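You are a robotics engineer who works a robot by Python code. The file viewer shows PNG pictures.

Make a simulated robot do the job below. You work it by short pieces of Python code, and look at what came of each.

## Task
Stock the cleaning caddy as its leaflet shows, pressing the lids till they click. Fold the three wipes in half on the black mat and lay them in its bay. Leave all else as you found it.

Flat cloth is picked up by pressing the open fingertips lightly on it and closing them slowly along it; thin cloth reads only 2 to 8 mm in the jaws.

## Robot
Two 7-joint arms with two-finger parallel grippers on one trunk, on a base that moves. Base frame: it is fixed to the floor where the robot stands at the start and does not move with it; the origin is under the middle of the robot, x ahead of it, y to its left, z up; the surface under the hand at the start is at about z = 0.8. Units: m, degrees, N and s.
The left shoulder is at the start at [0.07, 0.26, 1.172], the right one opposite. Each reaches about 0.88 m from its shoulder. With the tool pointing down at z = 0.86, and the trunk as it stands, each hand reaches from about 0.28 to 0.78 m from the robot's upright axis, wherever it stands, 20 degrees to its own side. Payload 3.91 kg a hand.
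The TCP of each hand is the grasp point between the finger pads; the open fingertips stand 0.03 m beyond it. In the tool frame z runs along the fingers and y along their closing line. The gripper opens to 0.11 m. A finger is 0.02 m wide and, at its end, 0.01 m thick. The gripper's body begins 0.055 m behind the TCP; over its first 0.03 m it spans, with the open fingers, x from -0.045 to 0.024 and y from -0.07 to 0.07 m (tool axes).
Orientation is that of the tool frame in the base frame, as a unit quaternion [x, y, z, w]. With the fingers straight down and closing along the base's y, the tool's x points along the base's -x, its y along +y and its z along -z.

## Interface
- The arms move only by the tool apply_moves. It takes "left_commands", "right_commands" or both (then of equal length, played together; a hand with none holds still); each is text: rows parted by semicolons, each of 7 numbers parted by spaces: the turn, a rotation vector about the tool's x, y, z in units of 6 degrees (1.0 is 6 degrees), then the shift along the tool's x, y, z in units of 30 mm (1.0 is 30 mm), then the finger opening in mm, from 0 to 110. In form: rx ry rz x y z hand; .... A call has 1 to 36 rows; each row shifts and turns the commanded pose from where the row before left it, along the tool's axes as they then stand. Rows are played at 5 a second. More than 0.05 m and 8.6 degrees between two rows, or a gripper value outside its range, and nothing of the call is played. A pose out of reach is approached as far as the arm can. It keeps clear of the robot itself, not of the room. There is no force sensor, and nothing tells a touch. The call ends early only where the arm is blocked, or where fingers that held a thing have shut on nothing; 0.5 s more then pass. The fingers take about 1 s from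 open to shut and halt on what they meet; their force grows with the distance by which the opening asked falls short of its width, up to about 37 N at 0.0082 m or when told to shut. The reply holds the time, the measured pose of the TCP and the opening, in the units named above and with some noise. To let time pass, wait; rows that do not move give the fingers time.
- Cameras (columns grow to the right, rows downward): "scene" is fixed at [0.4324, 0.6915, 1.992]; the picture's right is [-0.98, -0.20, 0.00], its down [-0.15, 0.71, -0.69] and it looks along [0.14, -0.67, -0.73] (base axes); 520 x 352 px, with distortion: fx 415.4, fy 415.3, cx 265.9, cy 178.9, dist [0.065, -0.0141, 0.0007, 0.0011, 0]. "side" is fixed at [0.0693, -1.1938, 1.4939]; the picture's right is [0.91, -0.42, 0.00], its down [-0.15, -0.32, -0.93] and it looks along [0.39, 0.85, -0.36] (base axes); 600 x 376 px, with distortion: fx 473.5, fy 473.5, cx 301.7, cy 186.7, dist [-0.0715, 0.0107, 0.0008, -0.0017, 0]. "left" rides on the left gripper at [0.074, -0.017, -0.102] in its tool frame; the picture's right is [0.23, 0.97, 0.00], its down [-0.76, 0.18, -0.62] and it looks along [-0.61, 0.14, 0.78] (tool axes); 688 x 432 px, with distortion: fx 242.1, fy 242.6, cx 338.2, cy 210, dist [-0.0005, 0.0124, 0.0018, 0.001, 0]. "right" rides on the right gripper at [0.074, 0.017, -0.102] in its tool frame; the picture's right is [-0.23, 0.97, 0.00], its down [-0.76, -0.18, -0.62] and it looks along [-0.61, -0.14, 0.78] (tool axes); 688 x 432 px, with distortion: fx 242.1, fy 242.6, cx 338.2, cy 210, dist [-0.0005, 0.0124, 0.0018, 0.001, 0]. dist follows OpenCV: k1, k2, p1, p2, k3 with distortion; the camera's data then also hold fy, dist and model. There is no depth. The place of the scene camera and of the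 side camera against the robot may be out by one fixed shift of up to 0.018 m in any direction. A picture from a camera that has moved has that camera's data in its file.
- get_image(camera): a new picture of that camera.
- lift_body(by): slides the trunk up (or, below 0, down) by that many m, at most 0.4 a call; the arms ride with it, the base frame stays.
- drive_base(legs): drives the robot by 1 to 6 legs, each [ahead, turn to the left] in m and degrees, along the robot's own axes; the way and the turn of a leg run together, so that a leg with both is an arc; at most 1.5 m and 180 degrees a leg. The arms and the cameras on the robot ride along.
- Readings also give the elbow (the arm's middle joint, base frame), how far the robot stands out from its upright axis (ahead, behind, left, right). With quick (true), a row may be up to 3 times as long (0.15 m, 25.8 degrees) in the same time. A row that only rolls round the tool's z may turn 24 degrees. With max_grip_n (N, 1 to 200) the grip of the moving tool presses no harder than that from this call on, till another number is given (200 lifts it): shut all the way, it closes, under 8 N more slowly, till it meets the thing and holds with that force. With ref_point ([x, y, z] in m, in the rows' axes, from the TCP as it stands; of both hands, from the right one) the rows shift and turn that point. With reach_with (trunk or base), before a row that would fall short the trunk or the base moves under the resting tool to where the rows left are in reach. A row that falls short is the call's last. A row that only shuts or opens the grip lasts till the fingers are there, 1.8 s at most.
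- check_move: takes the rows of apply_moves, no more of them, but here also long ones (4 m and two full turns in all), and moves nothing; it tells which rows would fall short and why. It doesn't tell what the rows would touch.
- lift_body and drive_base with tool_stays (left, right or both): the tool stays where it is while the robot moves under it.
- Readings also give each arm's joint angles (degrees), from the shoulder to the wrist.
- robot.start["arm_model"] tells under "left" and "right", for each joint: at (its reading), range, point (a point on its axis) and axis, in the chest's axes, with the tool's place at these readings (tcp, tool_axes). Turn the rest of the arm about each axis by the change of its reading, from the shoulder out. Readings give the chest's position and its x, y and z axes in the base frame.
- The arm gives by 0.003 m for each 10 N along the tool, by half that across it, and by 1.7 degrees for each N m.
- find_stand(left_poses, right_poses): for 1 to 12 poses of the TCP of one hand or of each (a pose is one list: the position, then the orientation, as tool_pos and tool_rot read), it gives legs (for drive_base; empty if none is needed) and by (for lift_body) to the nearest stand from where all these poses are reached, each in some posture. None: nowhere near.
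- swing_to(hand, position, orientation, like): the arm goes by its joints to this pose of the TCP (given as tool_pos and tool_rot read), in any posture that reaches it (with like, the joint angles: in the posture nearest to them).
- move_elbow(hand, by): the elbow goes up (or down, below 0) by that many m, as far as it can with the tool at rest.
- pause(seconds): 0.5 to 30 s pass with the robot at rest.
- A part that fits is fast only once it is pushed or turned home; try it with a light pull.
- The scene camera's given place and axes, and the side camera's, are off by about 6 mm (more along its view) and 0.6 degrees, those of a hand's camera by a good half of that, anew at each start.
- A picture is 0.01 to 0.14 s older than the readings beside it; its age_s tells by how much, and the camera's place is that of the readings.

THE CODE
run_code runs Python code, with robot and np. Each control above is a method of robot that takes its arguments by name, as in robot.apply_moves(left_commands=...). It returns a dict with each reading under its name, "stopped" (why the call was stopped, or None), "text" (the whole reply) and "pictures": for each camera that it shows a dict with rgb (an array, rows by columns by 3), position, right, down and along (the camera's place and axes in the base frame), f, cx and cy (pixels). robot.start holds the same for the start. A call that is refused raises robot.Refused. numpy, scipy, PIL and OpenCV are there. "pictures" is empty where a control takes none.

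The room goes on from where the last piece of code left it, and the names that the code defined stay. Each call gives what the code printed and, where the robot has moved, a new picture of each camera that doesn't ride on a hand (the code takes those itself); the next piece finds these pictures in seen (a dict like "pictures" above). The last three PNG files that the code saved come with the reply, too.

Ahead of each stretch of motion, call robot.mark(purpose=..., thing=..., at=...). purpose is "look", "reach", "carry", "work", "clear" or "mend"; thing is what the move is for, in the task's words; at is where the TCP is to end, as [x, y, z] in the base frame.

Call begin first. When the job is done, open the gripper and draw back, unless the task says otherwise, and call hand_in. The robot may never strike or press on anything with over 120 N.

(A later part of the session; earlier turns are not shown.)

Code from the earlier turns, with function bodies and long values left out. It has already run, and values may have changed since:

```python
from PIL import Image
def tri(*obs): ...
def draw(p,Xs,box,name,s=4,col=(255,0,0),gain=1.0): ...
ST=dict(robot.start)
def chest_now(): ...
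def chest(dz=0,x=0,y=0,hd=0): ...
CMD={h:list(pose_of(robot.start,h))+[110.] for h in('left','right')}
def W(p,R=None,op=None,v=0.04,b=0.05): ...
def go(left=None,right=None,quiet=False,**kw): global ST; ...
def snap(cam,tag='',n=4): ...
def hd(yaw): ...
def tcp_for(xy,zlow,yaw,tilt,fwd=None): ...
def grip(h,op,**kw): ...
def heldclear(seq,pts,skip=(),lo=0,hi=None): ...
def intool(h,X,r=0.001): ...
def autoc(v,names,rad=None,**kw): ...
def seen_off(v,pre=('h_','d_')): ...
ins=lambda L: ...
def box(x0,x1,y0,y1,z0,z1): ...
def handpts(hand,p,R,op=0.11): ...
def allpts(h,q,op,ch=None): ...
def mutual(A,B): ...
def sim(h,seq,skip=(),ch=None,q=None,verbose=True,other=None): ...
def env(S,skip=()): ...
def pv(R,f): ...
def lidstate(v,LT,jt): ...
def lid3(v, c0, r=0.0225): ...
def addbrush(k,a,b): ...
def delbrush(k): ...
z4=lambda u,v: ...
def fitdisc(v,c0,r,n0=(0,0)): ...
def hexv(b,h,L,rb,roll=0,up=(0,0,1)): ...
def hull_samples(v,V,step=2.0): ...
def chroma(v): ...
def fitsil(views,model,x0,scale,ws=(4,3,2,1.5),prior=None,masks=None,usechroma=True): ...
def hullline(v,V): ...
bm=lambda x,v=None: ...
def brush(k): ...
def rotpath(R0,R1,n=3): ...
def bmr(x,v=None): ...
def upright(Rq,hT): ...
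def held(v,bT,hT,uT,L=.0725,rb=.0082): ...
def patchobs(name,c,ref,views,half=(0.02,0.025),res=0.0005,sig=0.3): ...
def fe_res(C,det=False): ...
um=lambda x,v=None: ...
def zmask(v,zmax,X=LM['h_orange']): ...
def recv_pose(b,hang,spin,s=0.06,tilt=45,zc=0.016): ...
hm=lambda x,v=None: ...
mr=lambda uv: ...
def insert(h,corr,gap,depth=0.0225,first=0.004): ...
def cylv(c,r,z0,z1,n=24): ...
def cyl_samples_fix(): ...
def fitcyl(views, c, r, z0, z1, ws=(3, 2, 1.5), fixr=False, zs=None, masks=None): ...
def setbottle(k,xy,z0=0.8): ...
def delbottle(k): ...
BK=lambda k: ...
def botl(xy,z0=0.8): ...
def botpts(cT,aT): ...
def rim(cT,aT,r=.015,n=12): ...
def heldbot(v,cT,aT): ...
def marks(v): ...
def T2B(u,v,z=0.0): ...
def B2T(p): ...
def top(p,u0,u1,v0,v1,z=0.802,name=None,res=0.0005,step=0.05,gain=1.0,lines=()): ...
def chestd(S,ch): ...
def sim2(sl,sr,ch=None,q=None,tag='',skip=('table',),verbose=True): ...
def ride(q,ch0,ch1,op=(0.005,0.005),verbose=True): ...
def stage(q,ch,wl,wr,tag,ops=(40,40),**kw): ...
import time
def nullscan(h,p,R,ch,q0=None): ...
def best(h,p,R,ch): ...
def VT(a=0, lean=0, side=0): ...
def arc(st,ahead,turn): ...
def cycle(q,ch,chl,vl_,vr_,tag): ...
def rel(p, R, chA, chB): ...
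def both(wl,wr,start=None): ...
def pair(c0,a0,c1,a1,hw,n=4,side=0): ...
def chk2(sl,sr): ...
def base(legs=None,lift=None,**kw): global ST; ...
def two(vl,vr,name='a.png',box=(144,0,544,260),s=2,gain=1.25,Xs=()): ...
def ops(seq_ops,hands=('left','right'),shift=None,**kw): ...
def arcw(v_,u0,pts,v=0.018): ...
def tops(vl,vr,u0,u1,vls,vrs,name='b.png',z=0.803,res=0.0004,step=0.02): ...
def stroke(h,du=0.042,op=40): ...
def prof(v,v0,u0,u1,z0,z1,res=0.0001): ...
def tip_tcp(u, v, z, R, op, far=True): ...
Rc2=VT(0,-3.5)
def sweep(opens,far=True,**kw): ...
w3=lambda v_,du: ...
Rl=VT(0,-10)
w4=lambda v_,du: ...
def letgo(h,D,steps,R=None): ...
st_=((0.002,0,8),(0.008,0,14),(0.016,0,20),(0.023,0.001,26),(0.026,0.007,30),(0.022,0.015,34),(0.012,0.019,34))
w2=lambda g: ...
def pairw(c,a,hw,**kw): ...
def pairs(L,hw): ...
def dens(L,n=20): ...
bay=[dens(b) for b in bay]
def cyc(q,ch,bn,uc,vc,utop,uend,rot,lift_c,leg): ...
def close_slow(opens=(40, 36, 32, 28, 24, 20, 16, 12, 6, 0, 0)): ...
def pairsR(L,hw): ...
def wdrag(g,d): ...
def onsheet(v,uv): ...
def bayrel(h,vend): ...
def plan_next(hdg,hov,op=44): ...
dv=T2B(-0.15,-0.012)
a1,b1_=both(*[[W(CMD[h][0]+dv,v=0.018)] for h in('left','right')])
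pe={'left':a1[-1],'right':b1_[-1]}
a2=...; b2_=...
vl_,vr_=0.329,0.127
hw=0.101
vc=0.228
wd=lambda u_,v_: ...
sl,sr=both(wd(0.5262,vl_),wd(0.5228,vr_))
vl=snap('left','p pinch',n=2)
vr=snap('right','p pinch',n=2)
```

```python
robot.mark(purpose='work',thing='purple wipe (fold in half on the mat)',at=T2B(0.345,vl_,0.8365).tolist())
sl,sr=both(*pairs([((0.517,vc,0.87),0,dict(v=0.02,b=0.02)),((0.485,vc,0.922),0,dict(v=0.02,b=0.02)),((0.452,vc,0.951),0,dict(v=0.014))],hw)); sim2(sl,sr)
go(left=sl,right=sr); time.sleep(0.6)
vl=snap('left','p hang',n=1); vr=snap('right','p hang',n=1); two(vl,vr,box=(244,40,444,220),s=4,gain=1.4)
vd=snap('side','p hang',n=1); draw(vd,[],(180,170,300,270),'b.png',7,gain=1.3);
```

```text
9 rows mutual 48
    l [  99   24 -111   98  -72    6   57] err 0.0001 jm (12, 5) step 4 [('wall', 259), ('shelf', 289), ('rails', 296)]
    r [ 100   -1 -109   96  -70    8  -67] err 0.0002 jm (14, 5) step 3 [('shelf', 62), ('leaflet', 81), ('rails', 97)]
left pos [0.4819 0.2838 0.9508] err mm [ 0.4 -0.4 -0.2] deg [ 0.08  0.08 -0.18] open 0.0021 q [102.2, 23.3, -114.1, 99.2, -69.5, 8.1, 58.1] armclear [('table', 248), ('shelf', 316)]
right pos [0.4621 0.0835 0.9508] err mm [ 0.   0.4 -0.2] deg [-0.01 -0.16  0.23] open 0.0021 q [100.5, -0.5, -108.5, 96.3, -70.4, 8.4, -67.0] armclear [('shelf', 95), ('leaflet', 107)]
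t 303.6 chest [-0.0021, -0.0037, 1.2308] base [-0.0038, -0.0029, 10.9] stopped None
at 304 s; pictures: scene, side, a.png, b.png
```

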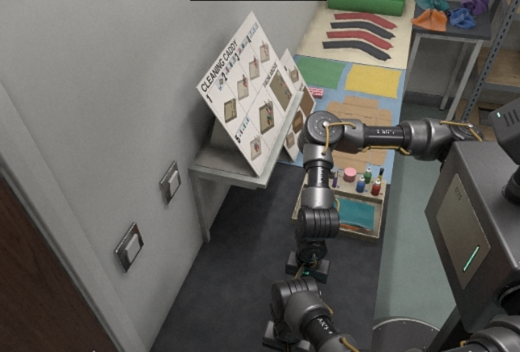

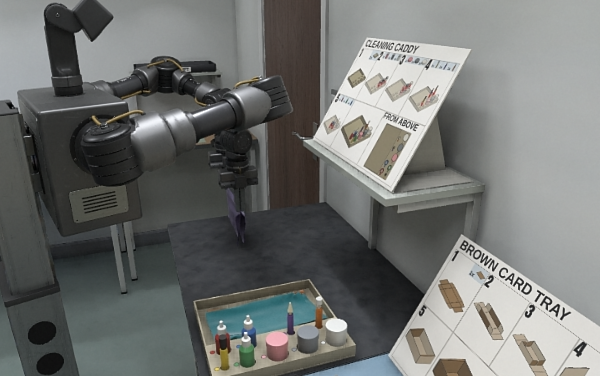

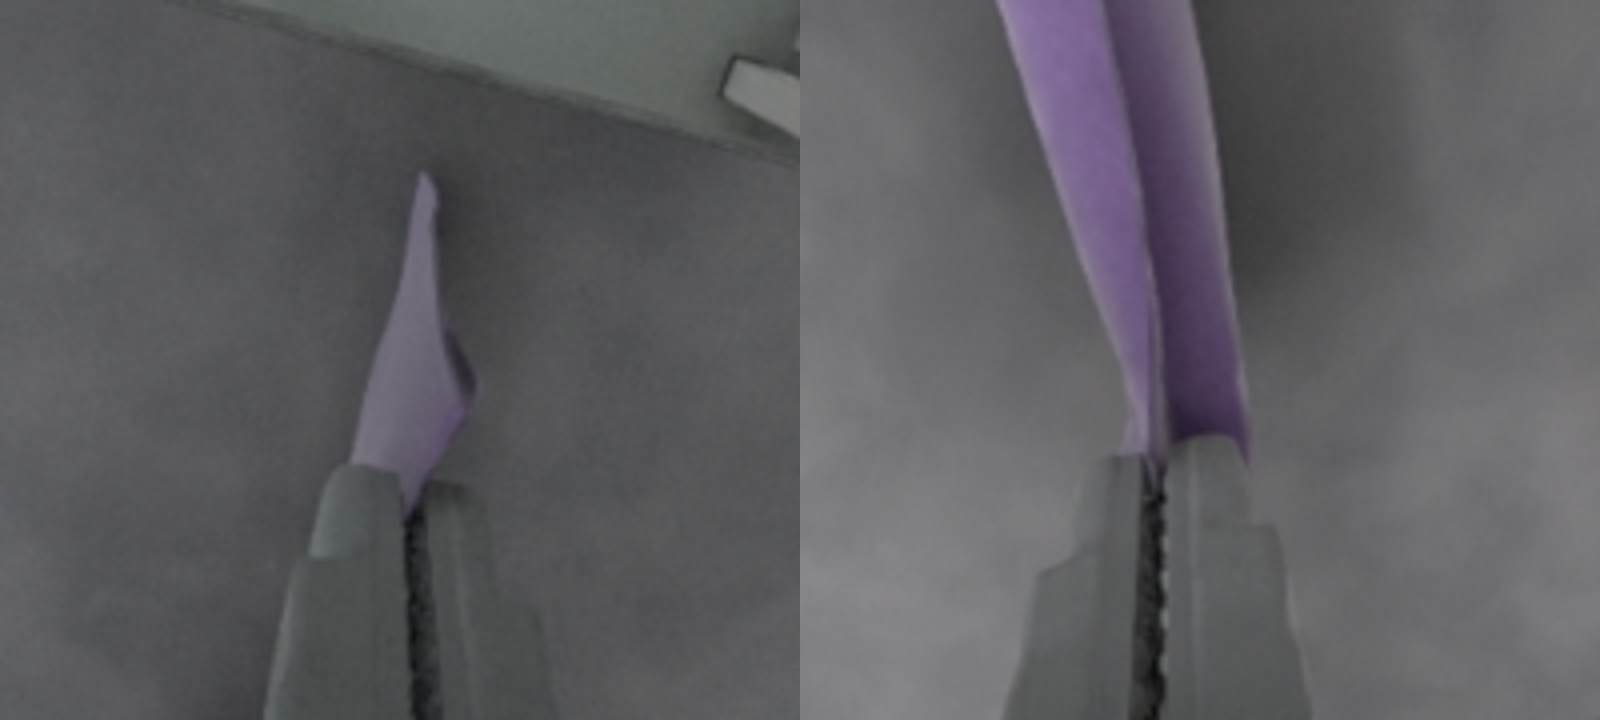

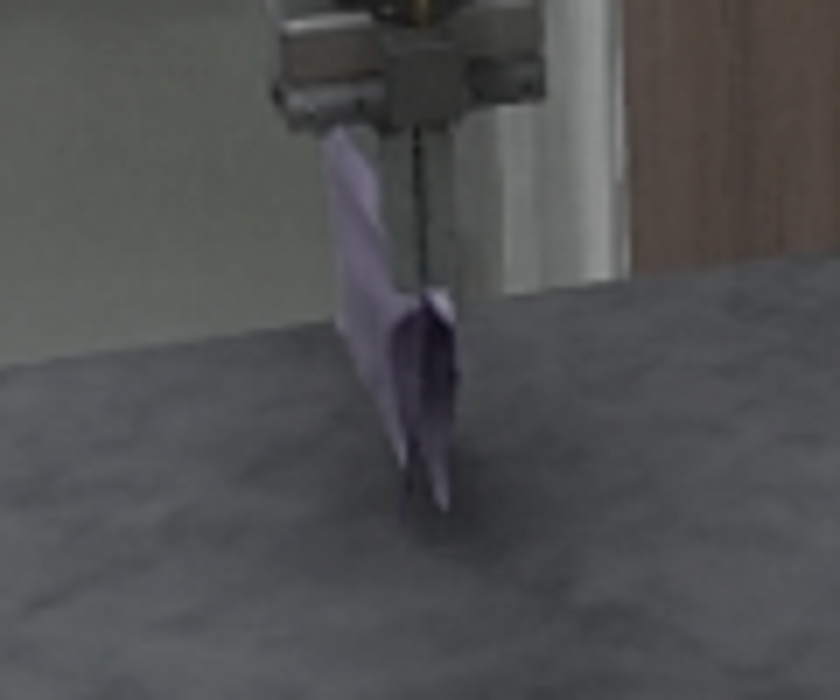

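```python
sl,sr=both(*pairsR([((0.445,vc,0.937),VT(),dict(v=0.012,b=0.01)),((0.392,vc,0.882),VT(0,-5),dict(v=0.02,b=0.02)),((0.343,vc,0.8365),Rl,dict(v=0.018))],hw)); sim2(sl,sr)
go(left=sl,right=sr)
vl0=snap('left','p laid',n=1); vr0=snap('right','p laid',n=1)
sl,sr=letgo('left',T2B(-1,0),st_,Rc2),letgo('right',T2B(-1,0),st_,Rc2)
robot.mark(purpose='clear',thing='purple wipe (folded on the mat)',at=sl[-1][0].tolist())
go(left=sl,right=sr)
vl=snap('left','p rel',n=2); vr=snap('right','p rel',n=2); two(vl,vr,box=(244,60,544,220),s=2.7,gain=1.4)
tops(vl,vr,0.28,0.50,(0.20,0.40),(0.07,0.27))
```

```text
10 rows mutual 48
    l [  88   33 -120  122  -60  -27   67] err 0.0001 jm (15, 5) step 4 [('chest', 239), ('shelf', 319), ('rails', 330)]
    r [  88  -14 -117  106  -72  -16  -43] err 0.0001 jm (9, 2) step 3 [('shelf', 78), ('leaflet', 95), ('rails', 113)]
left pos [0.3728 0.2939 0.8368] err mm [-0.2 -0.7  0.3] deg [ 0.25  0.16 -0.01] open 0.0021 q [88.0, 32.9, -119.8, 122.1, -60.3, -26.5, 67.7] armclear [('table', 132), ('shelf', 398)]
right pos [0.3534 0.0934 0.8366] err mm [-0.2 -0.1  0.1] deg [0.14 0.08 0.22] open 0.0021 q [87.5, -13.9, -117.1, 105.9, -72.1, -16.4, -43.6] armclear [('shelf', 92), ('leaflet', 112)]
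t 306.9 chest [-0.0022, -0.0036, 1.2313] base [-0.0038, -0.0029, 10.9] stopped None
left pos [0.3611 0.2956 0.8563] err mm [ 0.1 -0.2  0.8] deg [ 0.1   0.17 -0.01] open 0.0339 q [91.1, 32.2, -118.7, 122.7, -64.3, -17.1, 70.3] armclear [('table', 153), ('shelf', 388)]
right pos [0.3416 0.0942 0.8557] err mm [-0.  -0.5  0.2] deg [0.01 0.25 0.15] open 0.0343 q [88.6, -10.9, -113.0, 107.5, -71.0, -10.4, -46.0] armclear [('shelf', 84), ('leaflet', 103)]
t 308.9 chest [-0.0022, -0.0035, 1.2312] base [-0.0038, -0.0029, 10.9] stopped None
at 309 s; pictures: scene, side, a.png, b.png
```

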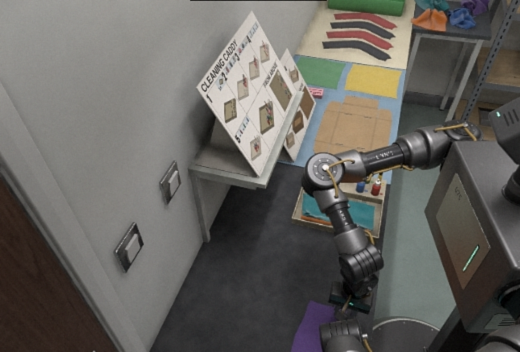

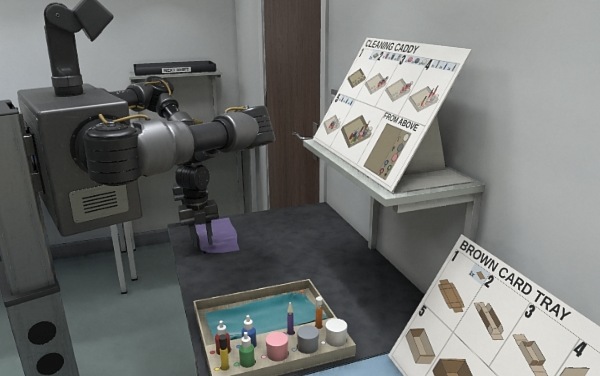

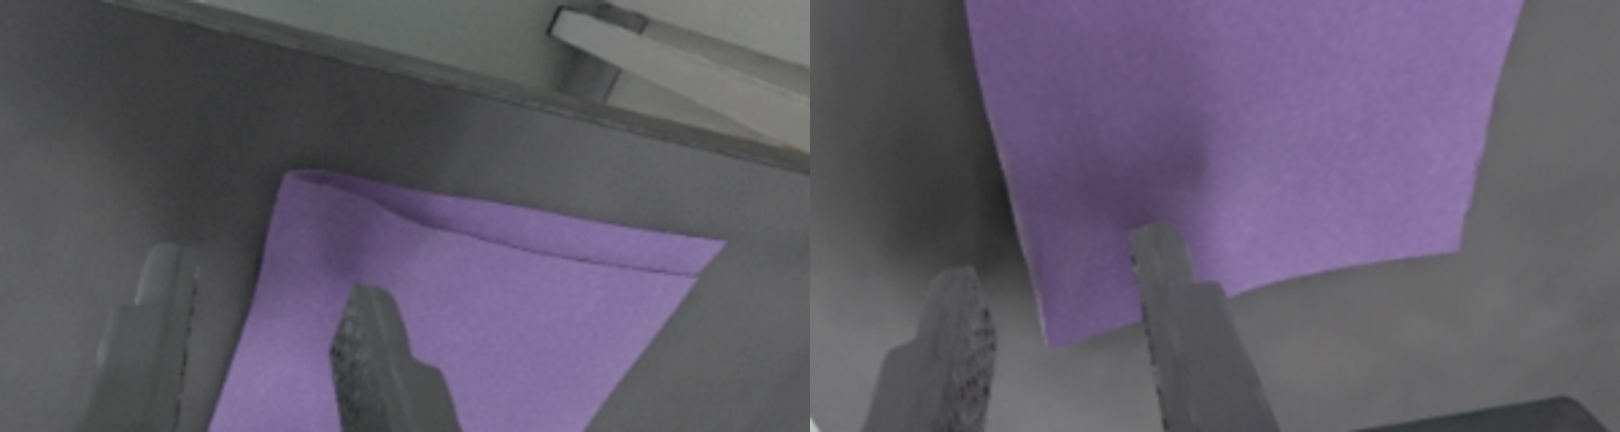

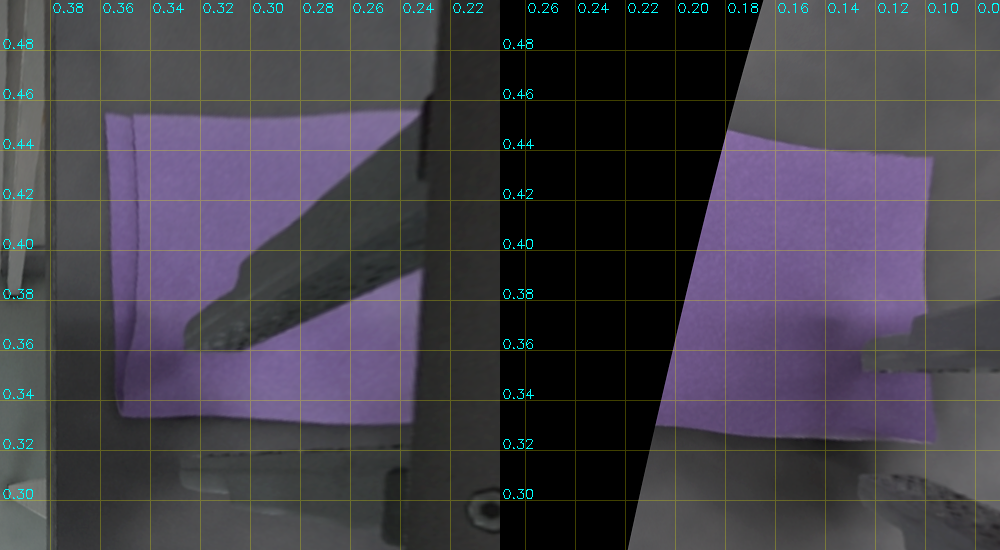

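```python
gl=tip_tcp(0.3555,0.325,0.8012,Rc2,34); gr=tip_tcp(0.3465,0.125,0.8012,Rc2,34)
sl,sr=both(w2(gl),w2(gr))
robot.mark(purpose='reach',thing='folded purple wipe',at=gl.tolist())
go(left=sl,right=sr)
sweep([30,26,22,18,14,10,6,0,0])
vl=snap('left','p pinch2',n=2); vr=snap('right','p pinch2',n=2); two(vl,vr,box=(244,60,544,220),s=2.7,gain=1.4)
tops(vl,vr,0.28,0.50,(0.20,0.40),(0.07,0.27))
```

```text
left pos [0.3666 0.2913 0.8315] err mm [0.3 0.1 1.4] deg [ 0.17  0.08 -0.01] open 0.0343 q [88.5, 30.5, -120.4, 118.7, -61.5, -18.8, 67.7] armclear [('table', 129), ('shelf', 385)]
right pos [0.3379 0.0931 0.8313] err mm [-0.3  0.1  1.2] deg [0.01 0.25 0.31] open 0.0343 q [86.3, -11.6, -116.1, 105.5, -68.6, -12.6, -47.3] armclear [('shelf', 85), ('leaflet', 105)]
t 310.1 chest [-0.0028, -0.0035, 1.2316] base [-0.0038, -0.0029, 10.9] stopped None
left pos [0.3801 0.2894 0.8318] err mm [-1.1 -0.4  0.8] deg [ 0.18  0.08 -0.17] open 0.0024 q [88.6, 29.7, -119.8, 116.1, -61.4, -17.2, 66.1] armclear [('table', 129), ('shelf', 378)]
right pos [0.3521 0.0922 0.8322] err mm [-1.   0.6  1.2] deg [ 0.25 -0.   -0.17] open 0.0028 q [86.7, -10.3, -116.1, 104.2, -68.0, -12.0, -49.5] armclear [('shelf', 81), ('leaflet', 101)]
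t 317.0 chest [-0.0031, -0.0035, 1.2314] base [-0.0039, -0.0029, 10.9] stopped None
at 317 s; pictures: scene, side, a.png, b.png
```

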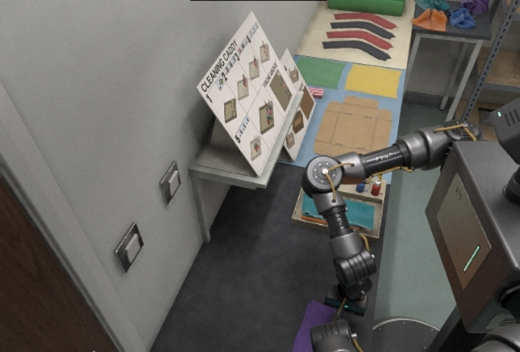

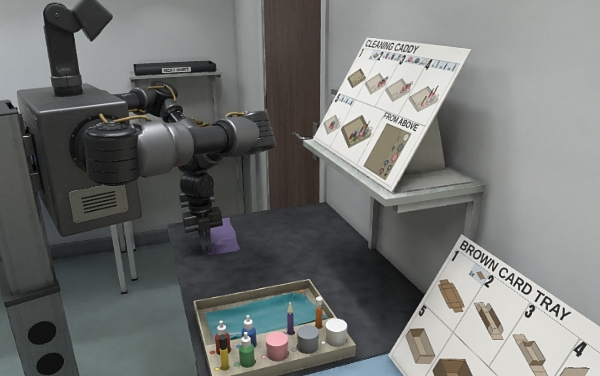

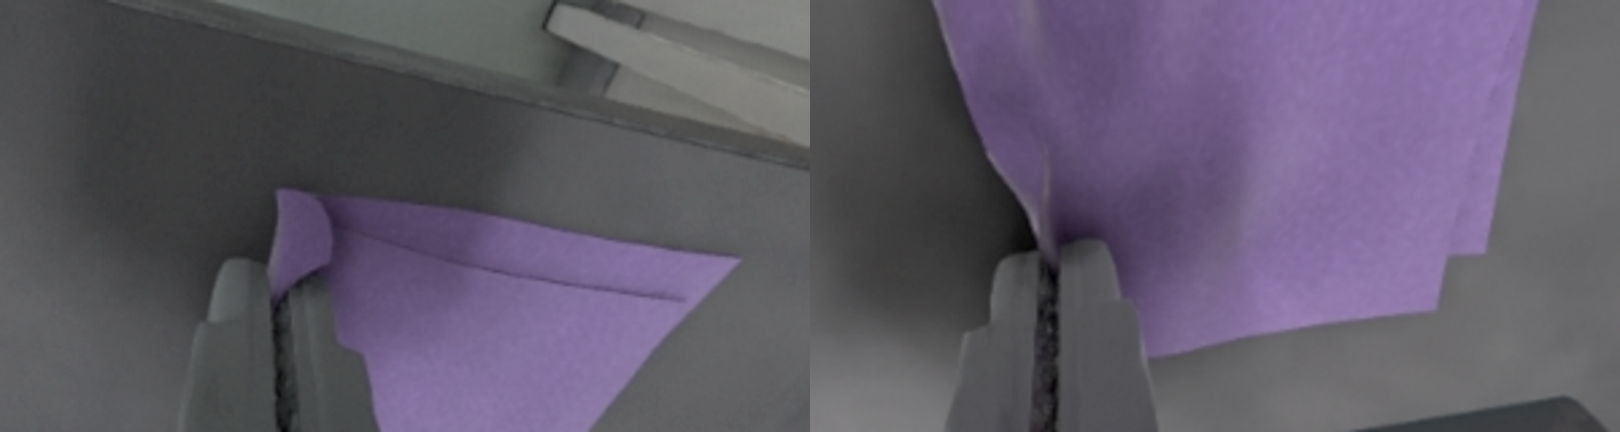

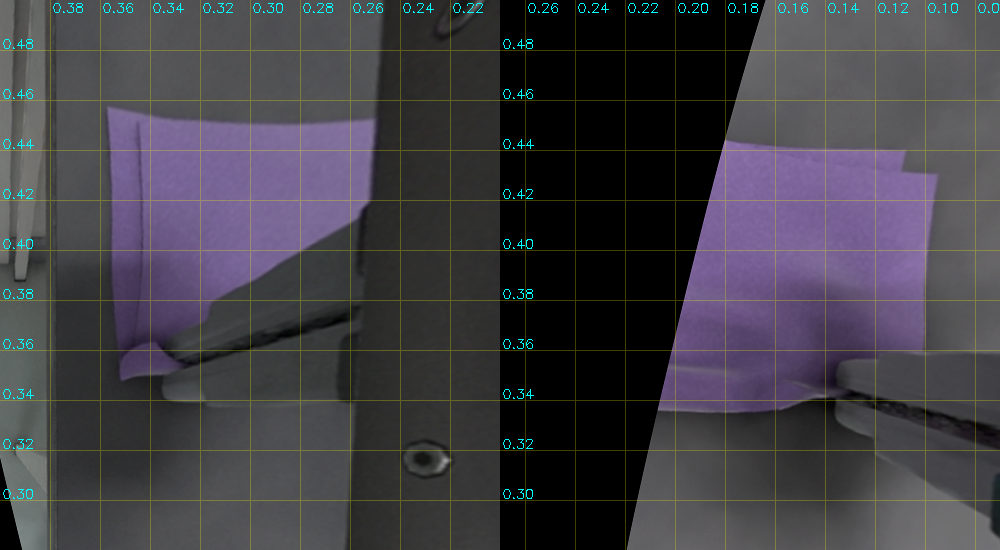

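```python
hw=0.1003; vc=0.225; UC=0.415
sl,sr=both(*pairs([((0.355,vc,0.87),-2,dict(v=0.018,b=0.02)),((0.38,vc,0.925),-2,dict(v=0.022,b=0.02)),((0.392,vc-0.01,0.965),-6,dict(v=0.022,b=0.02)),((0.395,0.19,0.988),-14,dict(v=0.018))],hw))
q=sim2(sl,sr,tag='lift'); b1=tuple(ST['robot x, y, heading']); b2=arc(b1,0,-51.5); ch2=chest(0.06,*b2); P=ride(q,chest_now(),ch2); print([B2T(P[h][0]).round(3) for h in P])
robot.mark(purpose='carry',thing='folded purple wipe',at=T2B(UC+hw,-0.22,0.85).tolist())
if go(left=sl,right=sr) and min(ST['left_opening'],ST['right_opening'])>0.001:
    base([[0,-51.5]]); time.sleep(1.0)
vd=snap('side','p over',n=2); vl=snap('left','p over',n=1); vr=snap('right','p over',n=1); two(vl,vr,box=(244,20,444,220),s=4,gain=1.4)
draw(vd,[],(190,225,320,335),'b.png',7,gain=1.3);
```

```text
lift 10 rows mutual 45
    l [ 107   22 -112  110  -70   10   56] err 0.0001 jm (14, 5) step 4 [('chest', 262), ('shelf', 297), ('rails', 313)]
    r [ 103    1 -101  117  -74    7  -34] err 0.0002 jm (10, 5) step 6 [('shelf', 76), ('leaflet', 94), ('rails', 109)]
ride [('l:shelf', 31), ('l:rails', 48), ('l:leaflet', 61), ('r:shelf', 112)]
[array([ 0.486, -0.154,  0.988]), array([ 0.303, -0.237,  0.988])]
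left pos [0.4457 0.2455 0.9882] err mm [ 0.8 -0.3  0.2] deg [ 0.19  0.13 -0.04] open 0.0024 q [107.0, 21.5, -111.6, 110.0, -70.6, 9.9, 56.5] armclear [('table', 285), ('shelf', 296)]
right pos [0.3784 0.0567 0.9883] err mm [ 0.5 -0.   0.3] deg [ 0.    0.   -0.04] open 0.0028 q [106.0, 0.5, -104.0, 117.7, -70.5, 7.9, -32.8] armclear [('shelf', 126), ('leaflet', 129)]
t 319.6 chest [-0.0021, -0.0031, 1.2307] base [-0.0038, -0.0029, 10.9] stopped None
base [0.0003, -0.0043, -40.2] chest [-0.0024, -0.004, 1.2307] stopped None t 322.8 [array([ 0.4885, -0.1519,  0.9882]), array([ 0.3062, -0.2349,  0.9877])]
at 324 s; pictures: scene, side, a.png, b.png
```

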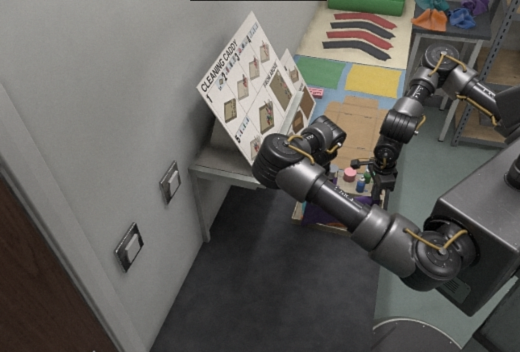

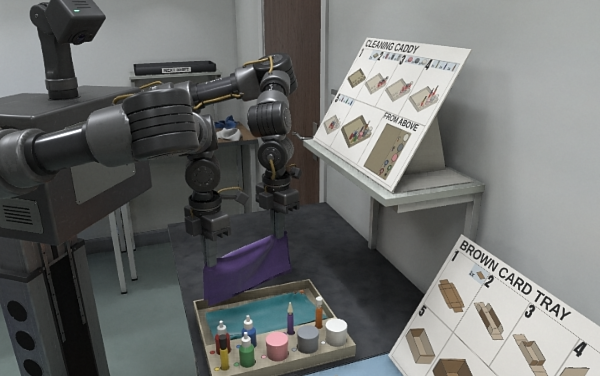

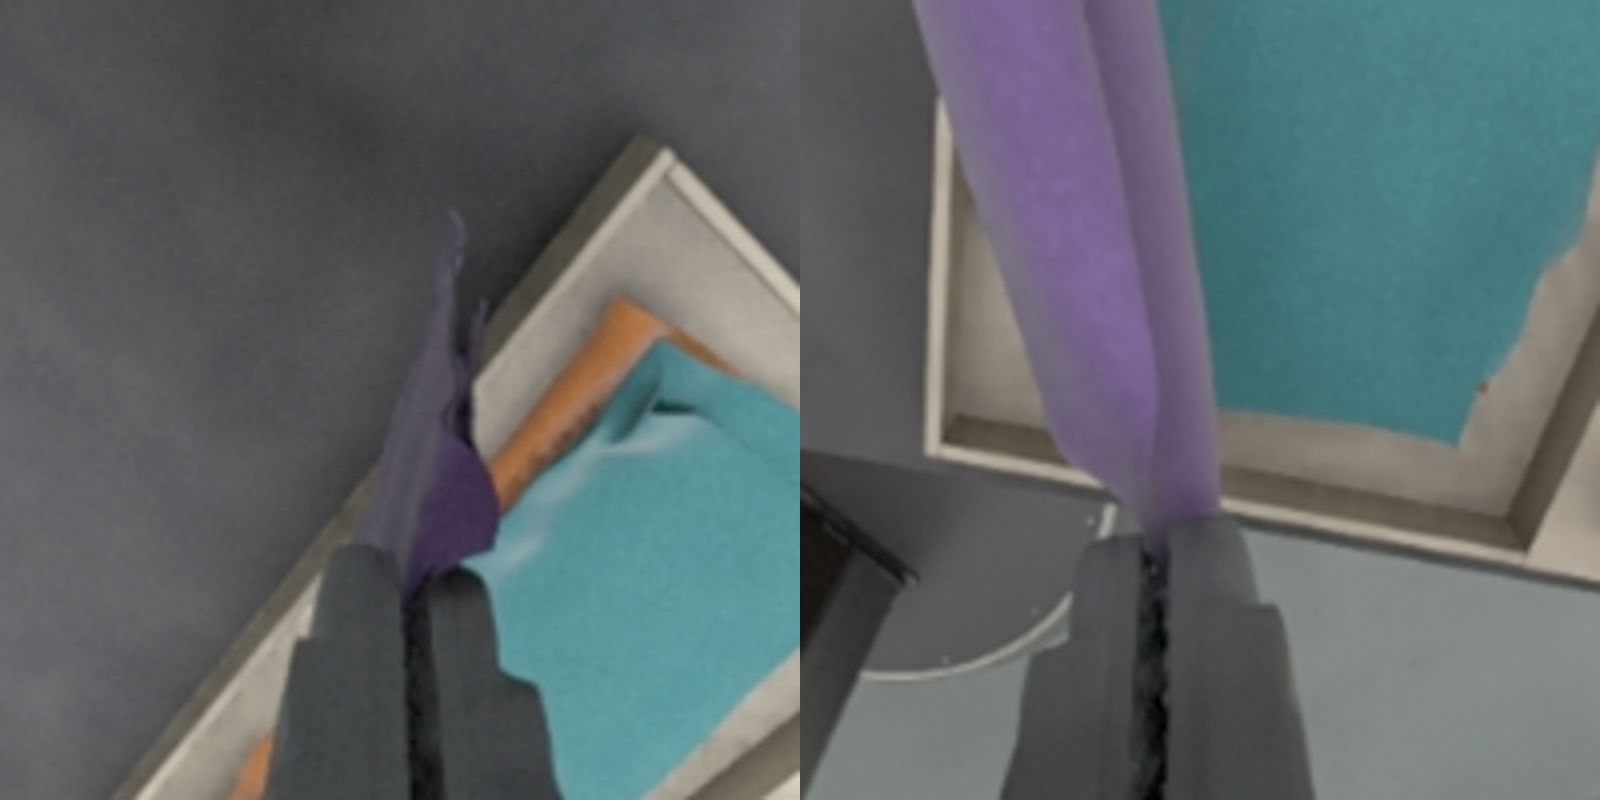

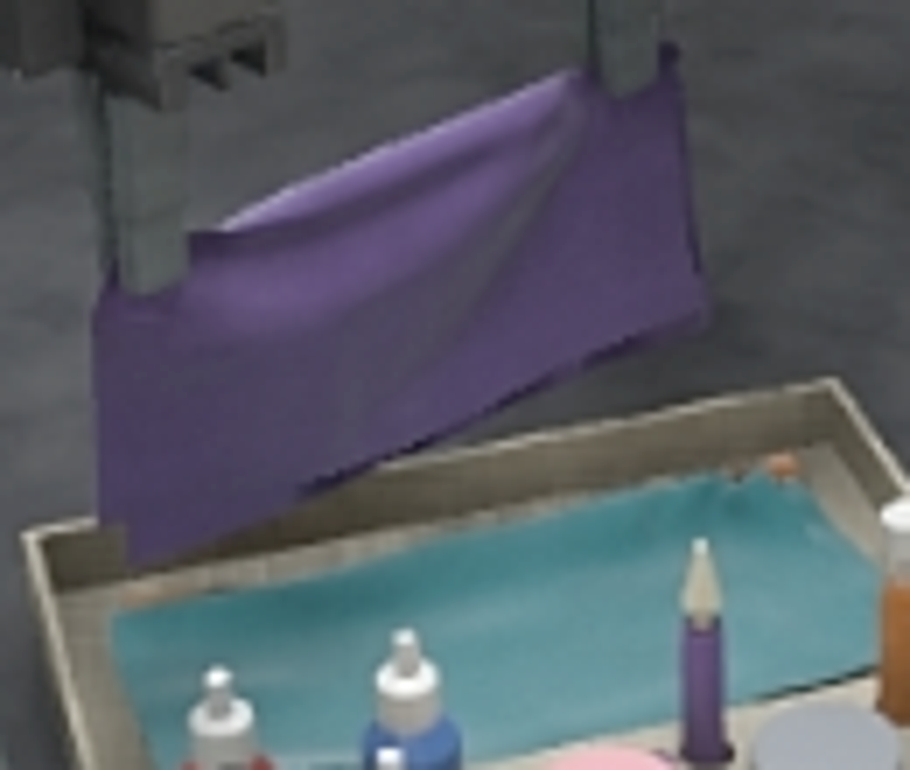

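```python
for nm,px in(('near front',(98,525)),('near back',(128,570)),('far',(708,322)),('far front',(706,300)),('tipR',(150,293)),('tipL',(632,97))): print(nm,onsheet(vd,(190+px[0]/7-.43,225+px[1]/7-.43)))
UC=0.414
L1=[((0.40,-0.245,0.987),-76,dict(v=0.02)),((0.41,-0.30,0.98),-86,dict(v=0.016,b=0.02)),((UC,-0.323,0.968),-90,dict(v=0.012))]
sl,sr=both(*pairs(L1,hw)); q=sim2(sl,sr); chk2(sl,sr)
go(left=sl,right=sr); time.sleep(0.8)
vl=snap('left','p over bay',n=1); vr=snap('right','p over bay',n=1); two(vl,vr,box=(144,0,544,260),s=2,gain=1.3,Xs=bay)
```

```text
near front [-0.1254  0.8763]
near back [-0.1159  0.8544]
far [0.1431 0.8411]
far front [0.1422 0.851 ]
tipR [-0.0986  0.9515]
tipL [0.1076 0.9487]
 12 rows mutual 42
    l [ 103   -6 -121   63  -66   26   15] err 0.0001 jm (13, 5) step 4 [('shelf', 21), ('orange', 39), ('leaflet', 49)]
    r [ 103   11 -108  114  -71    6  -23] err 0.0002 jm (13, 5) step 2 [('redT', 50), ('redC', 56), ('blueT', 58)]
every row is in reach
left pos [ 0.4808 -0.3711  0.9685] err mm [-0.2 -0.3  0.5] deg [-0.11  0.01 -0.23] open 0.0024 q [102.7, -5.4, -120.4, 62.8, -66.8, 25.3, 14.5] armclear [('shelf', 49), ('leaflet', 69)]
right pos [ 0.2811 -0.3521  0.9679] err mm [-0.2 -0.5 -0.1] deg [-0.11  0.01  0.11] open 0.0028 q [105.4, 10.8, -111.1, 114.3, -67.5, 6.4, -22.9] armclear [('redT', 164), ('blueT', 168)]
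t 326.8 chest [-0.0023, -0.004, 1.2309] base [0.0003, -0.0043, -40.2] stopped None
at 328 s; pictures: scene, side, a.png
```

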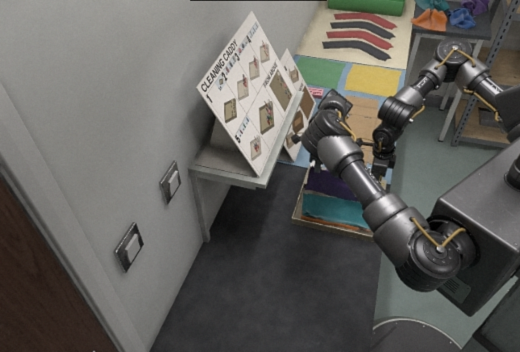

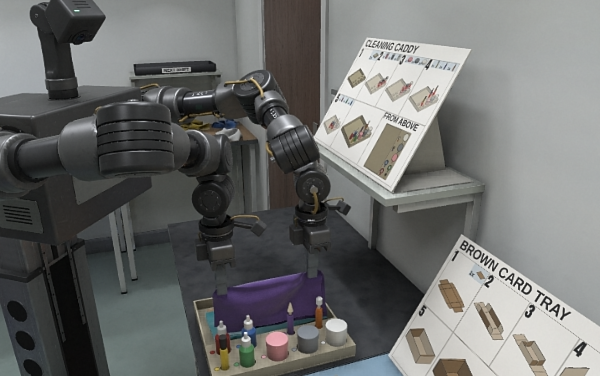

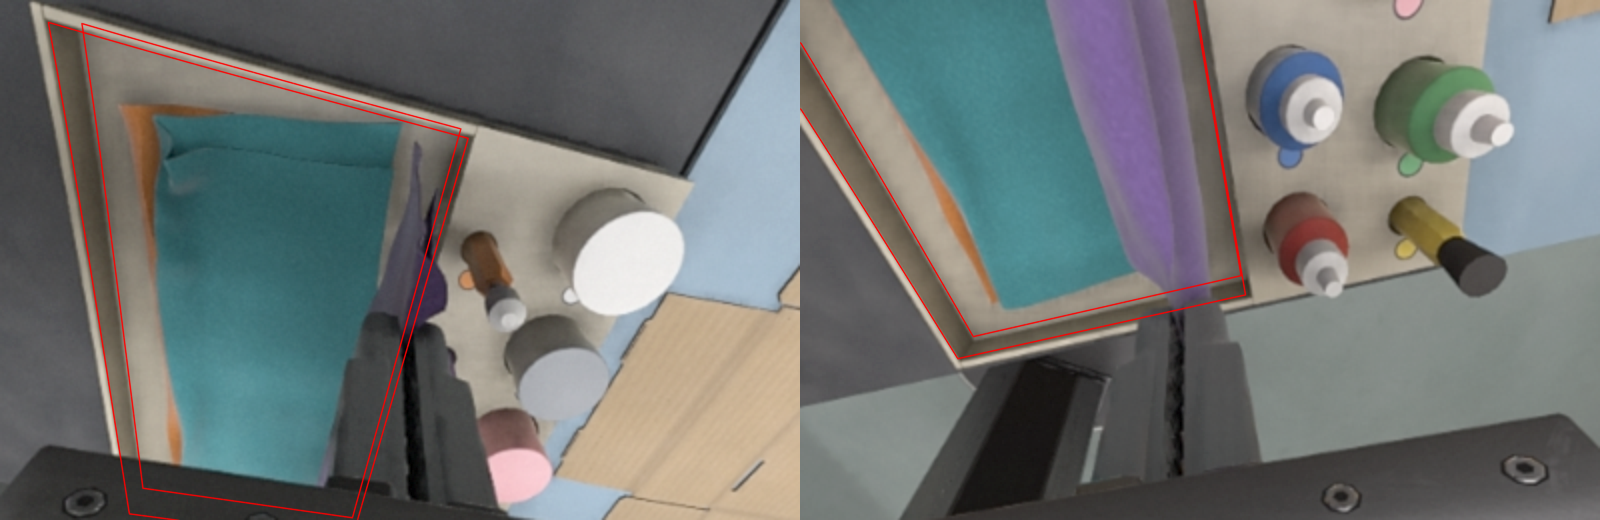

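```python
sl,sr=both(*pairs([((UC,-0.322,0.947),-90,dict(v=0.012,b=0.008)),((UC,-0.272,0.895),-90,dict(v=0.02,b=0.02)),((UC,-0.223,0.850),-90,dict(v=0.018))],hw)); sim2(sl,sr)
go(left=sl,right=sr)
vl=snap('left','p in bay',n=2); vr=snap('right','p in bay',n=2); two(vl,vr,box=(144,0,644,260),s=1.6,gain=1.4)
Image.fromarray(np.hstack([top(v,0.25,0.58,-0.37,-0.16,z=0.814,res=0.0004,gain=1.3,step=0.02) for v in(vl,vr)])).save('b.png')
```

```text
10 rows mutual 46
    l [  93    9 -122   83  -59    6   20] err 0.0002 jm (18, 2) step 3 [('shelf', 25), ('orange', 29), ('baywall', 33)]
    r [  90   -5 -116  106  -65   -7  -15] err 0.0002 jm (17, 5) step 2 [('baywall', 32), ('redT', 42), ('redC', 43)]
left pos [ 0.4904 -0.2707  0.8507] err mm [-0.2  0.6  0.7] deg [-0.23  0.01 -0.12] open 0.0024 q [93.3, 8.9, -122.8, 83.8, -57.9, 6.5, 20.4] armclear [('shelf', 27), ('leaflet', 43)]
right pos [ 0.291  -0.2519  0.851 ] err mm [0.1 0.1 1. ] deg [-0.23 -0.1   0.23] open 0.0028 q [90.8, -4.9, -116.6, 106.5, -64.3, -6.7, -15.1] armclear [('baywall', 122), ('redT', 130)]
t 330.1 chest [-0.0025, -0.0035, 1.2311] base [0.0003, -0.0043, -40.2] stopped None
at 330 s; pictures: scene, side, a.png, b.png
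```

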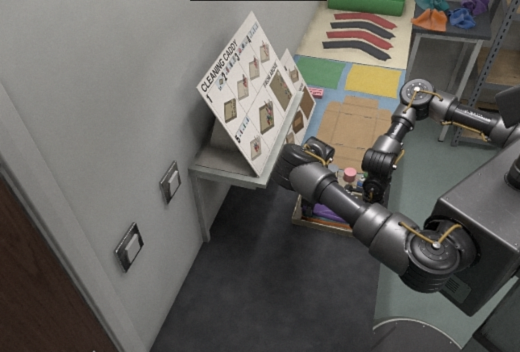

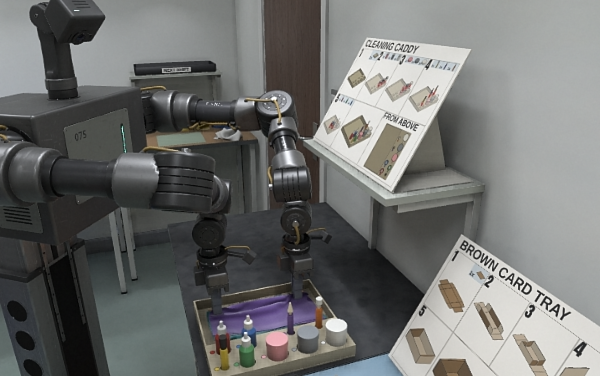

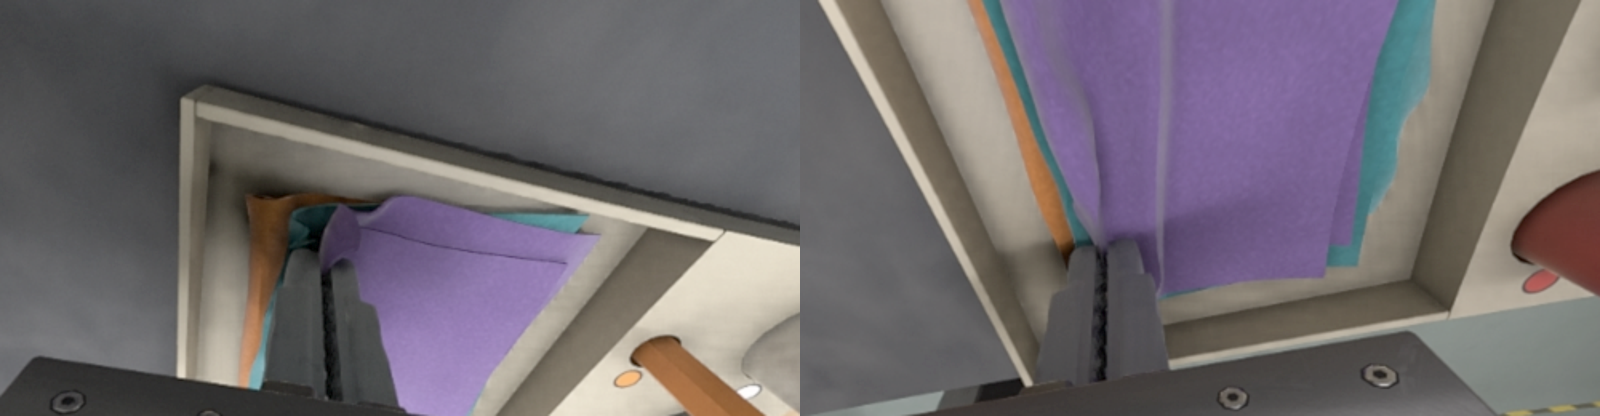

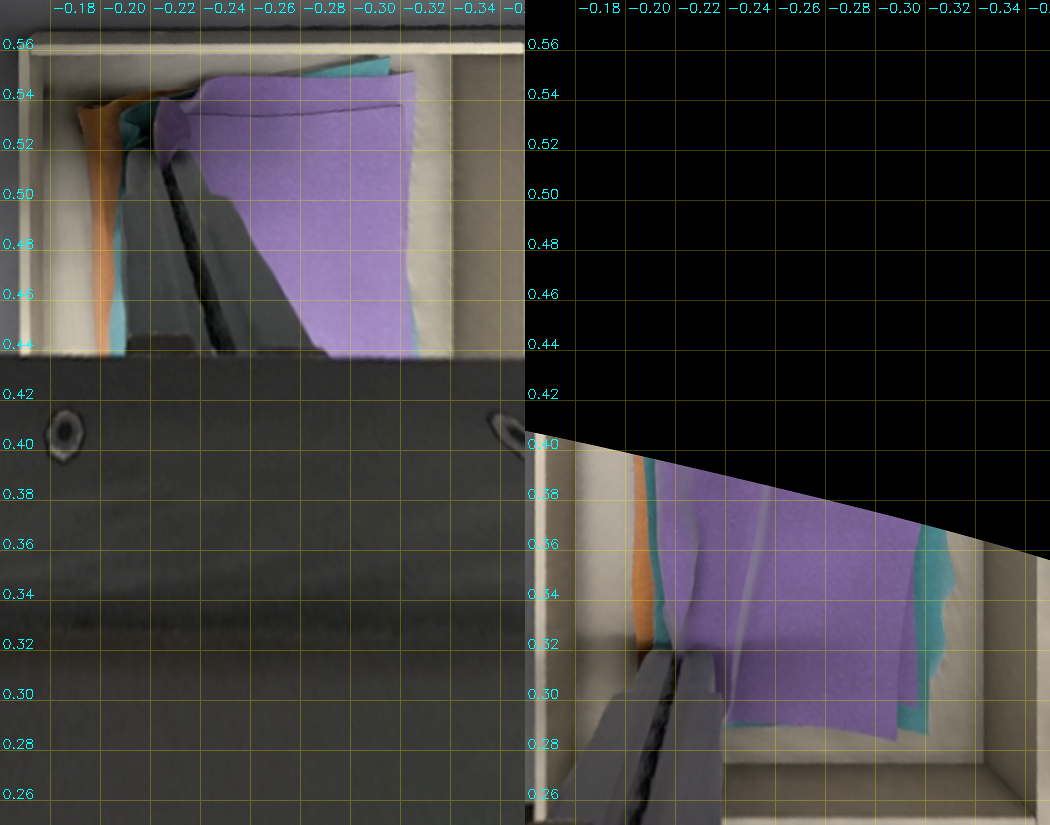

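```python
stL=((0.001,0,7),(0.006,0.001,11),(0.013,0.002,14),(0.019,0.004,14),(0.020,0.008,14),(0.019,0.018,14),(0.014,0.034,14))
stR=((0.004,0,0),(0.008,0,7),(0.013,0.001,12),(0.019,0.002,14),(0.0215,0.006,14),(0.021,0.018,14),(0.014,0.034,14))
a1,b1_=letgo('left',T2B(0,1),stL),letgo('right',T2B(0,1),stR)
a2,b2_=both([W(T2B(0.495,-0.215,0.91),op=30,v=0.025,b=0.02),W(T2B(0.465,-0.22,0.955),op=50,v=0.025)],[W(T2B(0.305,-0.215,0.91),op=30,v=0.025,b=0.02),W(T2B(0.265,-0.235,0.955),op=50,v=0.025)],start={'left':a1[-1],'right':b1_[-1]})
sl,sr=a1+a2,b1_+b2_; sim2(sl,sr); chk2(sl,sr)
robot.mark(purpose='clear',thing='folded purple wipe',at=sl[-1][0].tolist())
go(left=sl,right=sr)
vl=snap('left','p left in bay',n=3); vr=snap('right','p left in bay',n=3); vd=snap('side','p left in bay',n=4)
Image.fromarray(np.hstack([top(v,0.25,0.58,-0.37,-0.16,z=0.814,res=0.0004,gain=1.3,step=0.02) for v in(vl,vr)])).save('b.png')
draw(vd,[],(185,270,365,376),'a.png',7,gain=1.2);
two(vl,vr,'c.png',box=(204,0,604,260),s=2,gain=1.4)
```

```text
12 rows mutual 41
    l [ 104   10 -115   99  -65   10   33] err 0.0002 jm (19, 5) step 3 [('baywall', 8), ('shelf', 26), ('leaflet', 42)]
    r [ 103    1 -107  126  -69    1   -2] err 0.0002 jm (15, 2) step 5 [('baywall', 6), ('red', 96), ('blue', 96)]
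every row is in reach
left pos [ 0.4423 -0.2632  0.9557] err mm [0.5 0.4 0.7] deg [-0.22  0.13 -0.12] open 0.0504 q [104.5, 10.0, -115.4, 99.4, -65.1, 10.4, 33.1] armclear [('leaflet', 82), ('shelf', 88)]
right pos [ 0.2417 -0.2592  0.9553] err mm [0.4 0.1 0.3] deg [-0.34  0.02  0.34] open 0.0497 q [102.4, 1.0, -106.5, 125.8, -69.9, 0.8, -1.8] armclear [('redT', 194), ('redC', 202)]
t 333.0 chest [-0.0021, -0.0038, 1.2306] base [0.0003, -0.0043, -40.2] stopped None
at 333 s; pictures: scene, side, b.png, a.png, c.png
```

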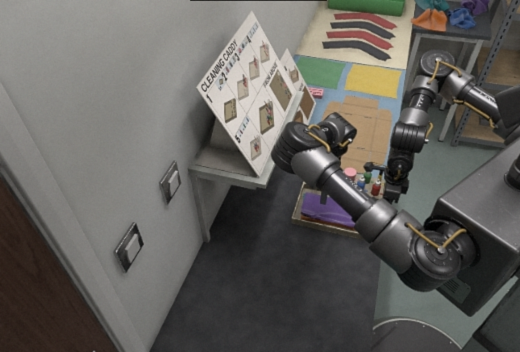

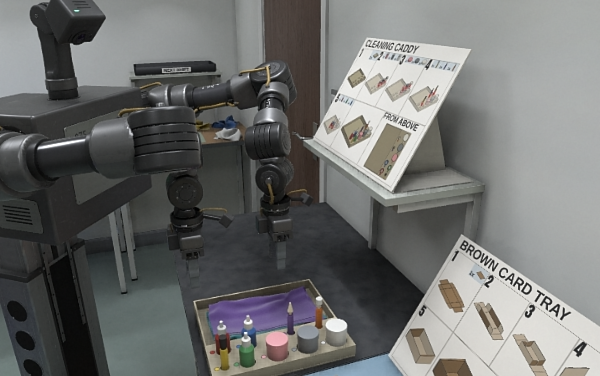

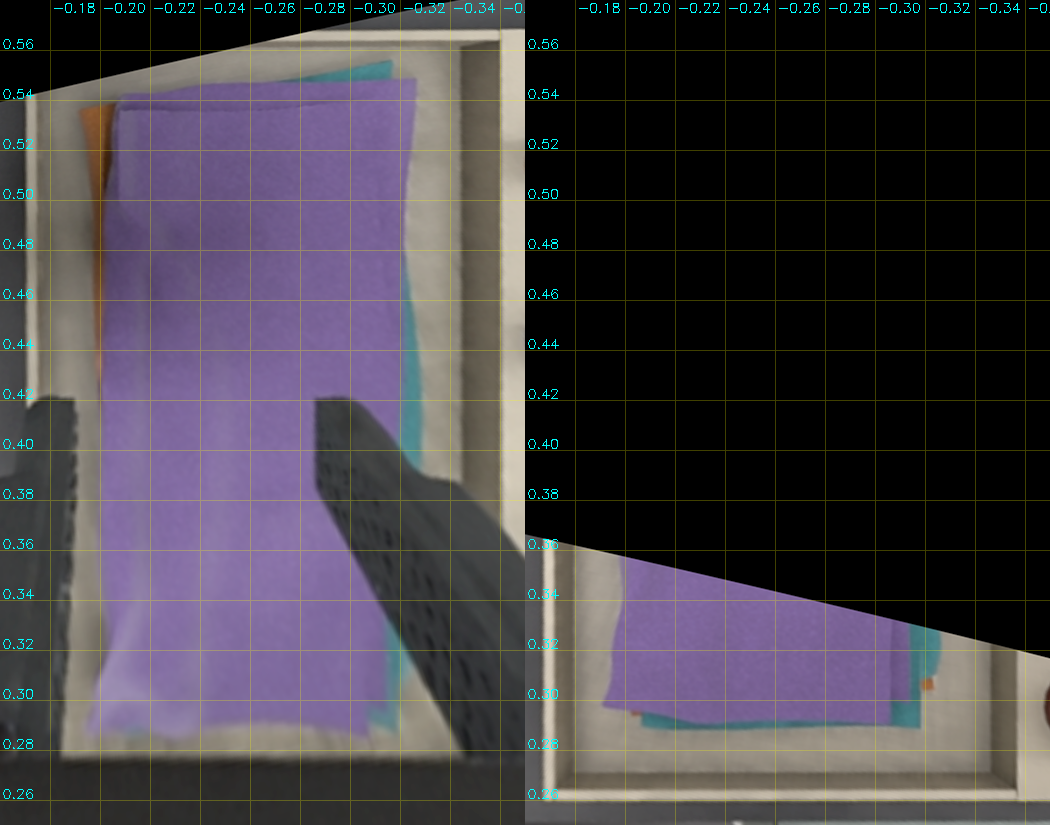

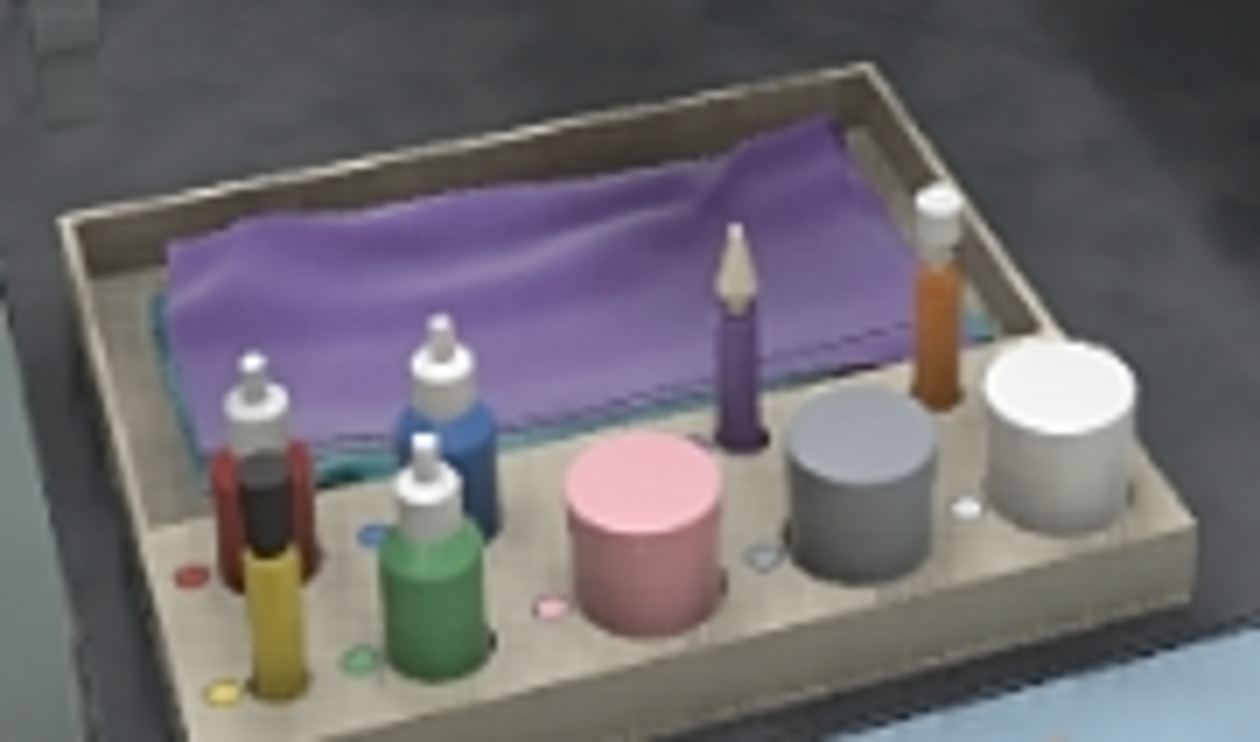

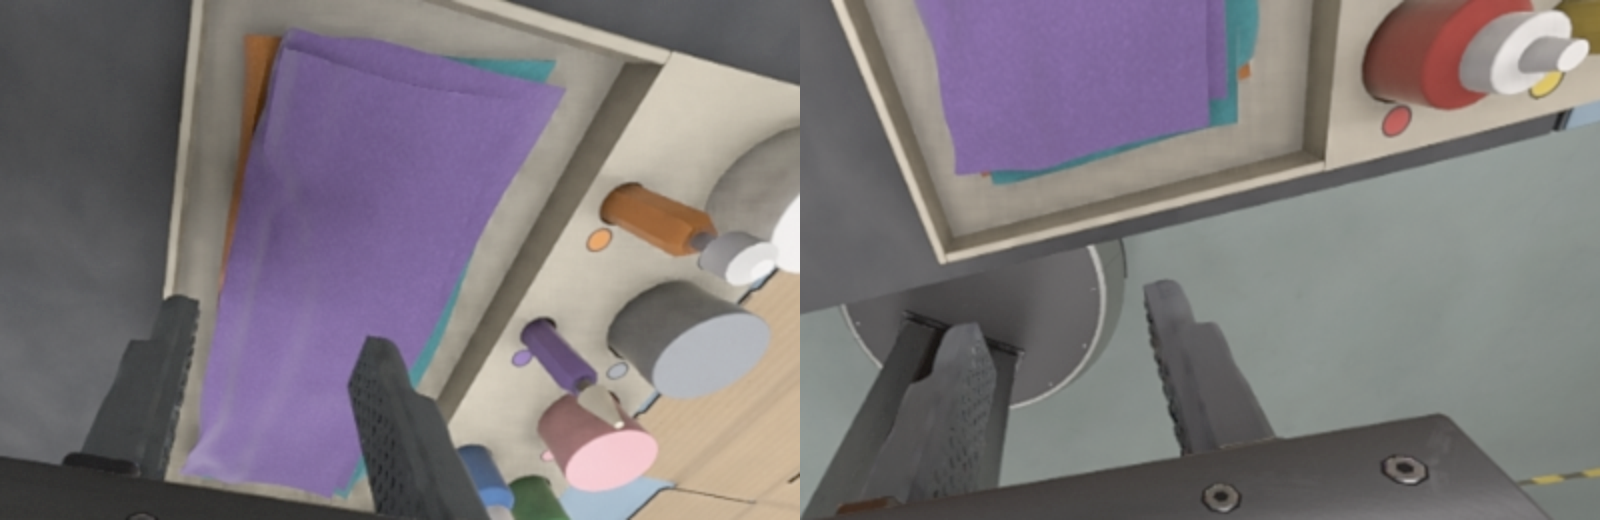

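```python
vs=snap('scene','final check',n=6); vd=snap('side','final check',n=6)
def P7(x,y): return np.array([185+x/7-.43,270+y/7-.43])
X,e=tri((vl,np.array([204+289/2-.25,30/2-.25])),(vd,P7(835,117))); print('far crease corner',B2T(X).round(4),e)
X,e=tri((vr,np.array([204+(957-800)/2-.25,173/2-.25])),(vd,P7(168,243))); print('near crease corner',B2T(X).round(4),e)
X,e=tri((vr,np.array([204+(945-800)/2-.25,262/2-.25])),(vd,P7(60,218))); print('rim corner (ref .2676,-.174,.832)',B2T(X).round(4),e)
X,e=tri((vr,np.array([204+(957-800)/2-.25,173/2-.25])),(vl,np.array([204+183/2-.25,472/2-.25]))); print('near crease corner, both hands',B2T(X).round(4),e)
draw(vs,bay[:1],(280,150,400,250),'a.png',9,gain=1.3)
s0=robot.start['pictures']
Image.fromarray(np.vstack([np.hstack([s0['scene']['rgb'],vs['rgb']]),np.hstack([s0['side']['rgb'][:,:520],vd['rgb'][:,:520]])])).resize((1560,1092),Image.BICUBIC).save('b.png')
```

```text
far crease corner [ 0.5399 -0.2072  0.8336] [1.5, 1.5]
near crease corner [ 0.2995 -0.1948  0.827 ] [0.5, 0.5]
rim corner (ref .2676,-.174,.832) [ 0.2656 -0.1764  0.8329] [0.5, 0.5]
near crease corner, both hands [ 0.3002 -0.1957  0.8258] [1.1, 1.1]
at 333 s; pictures: a.png, b.png
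```

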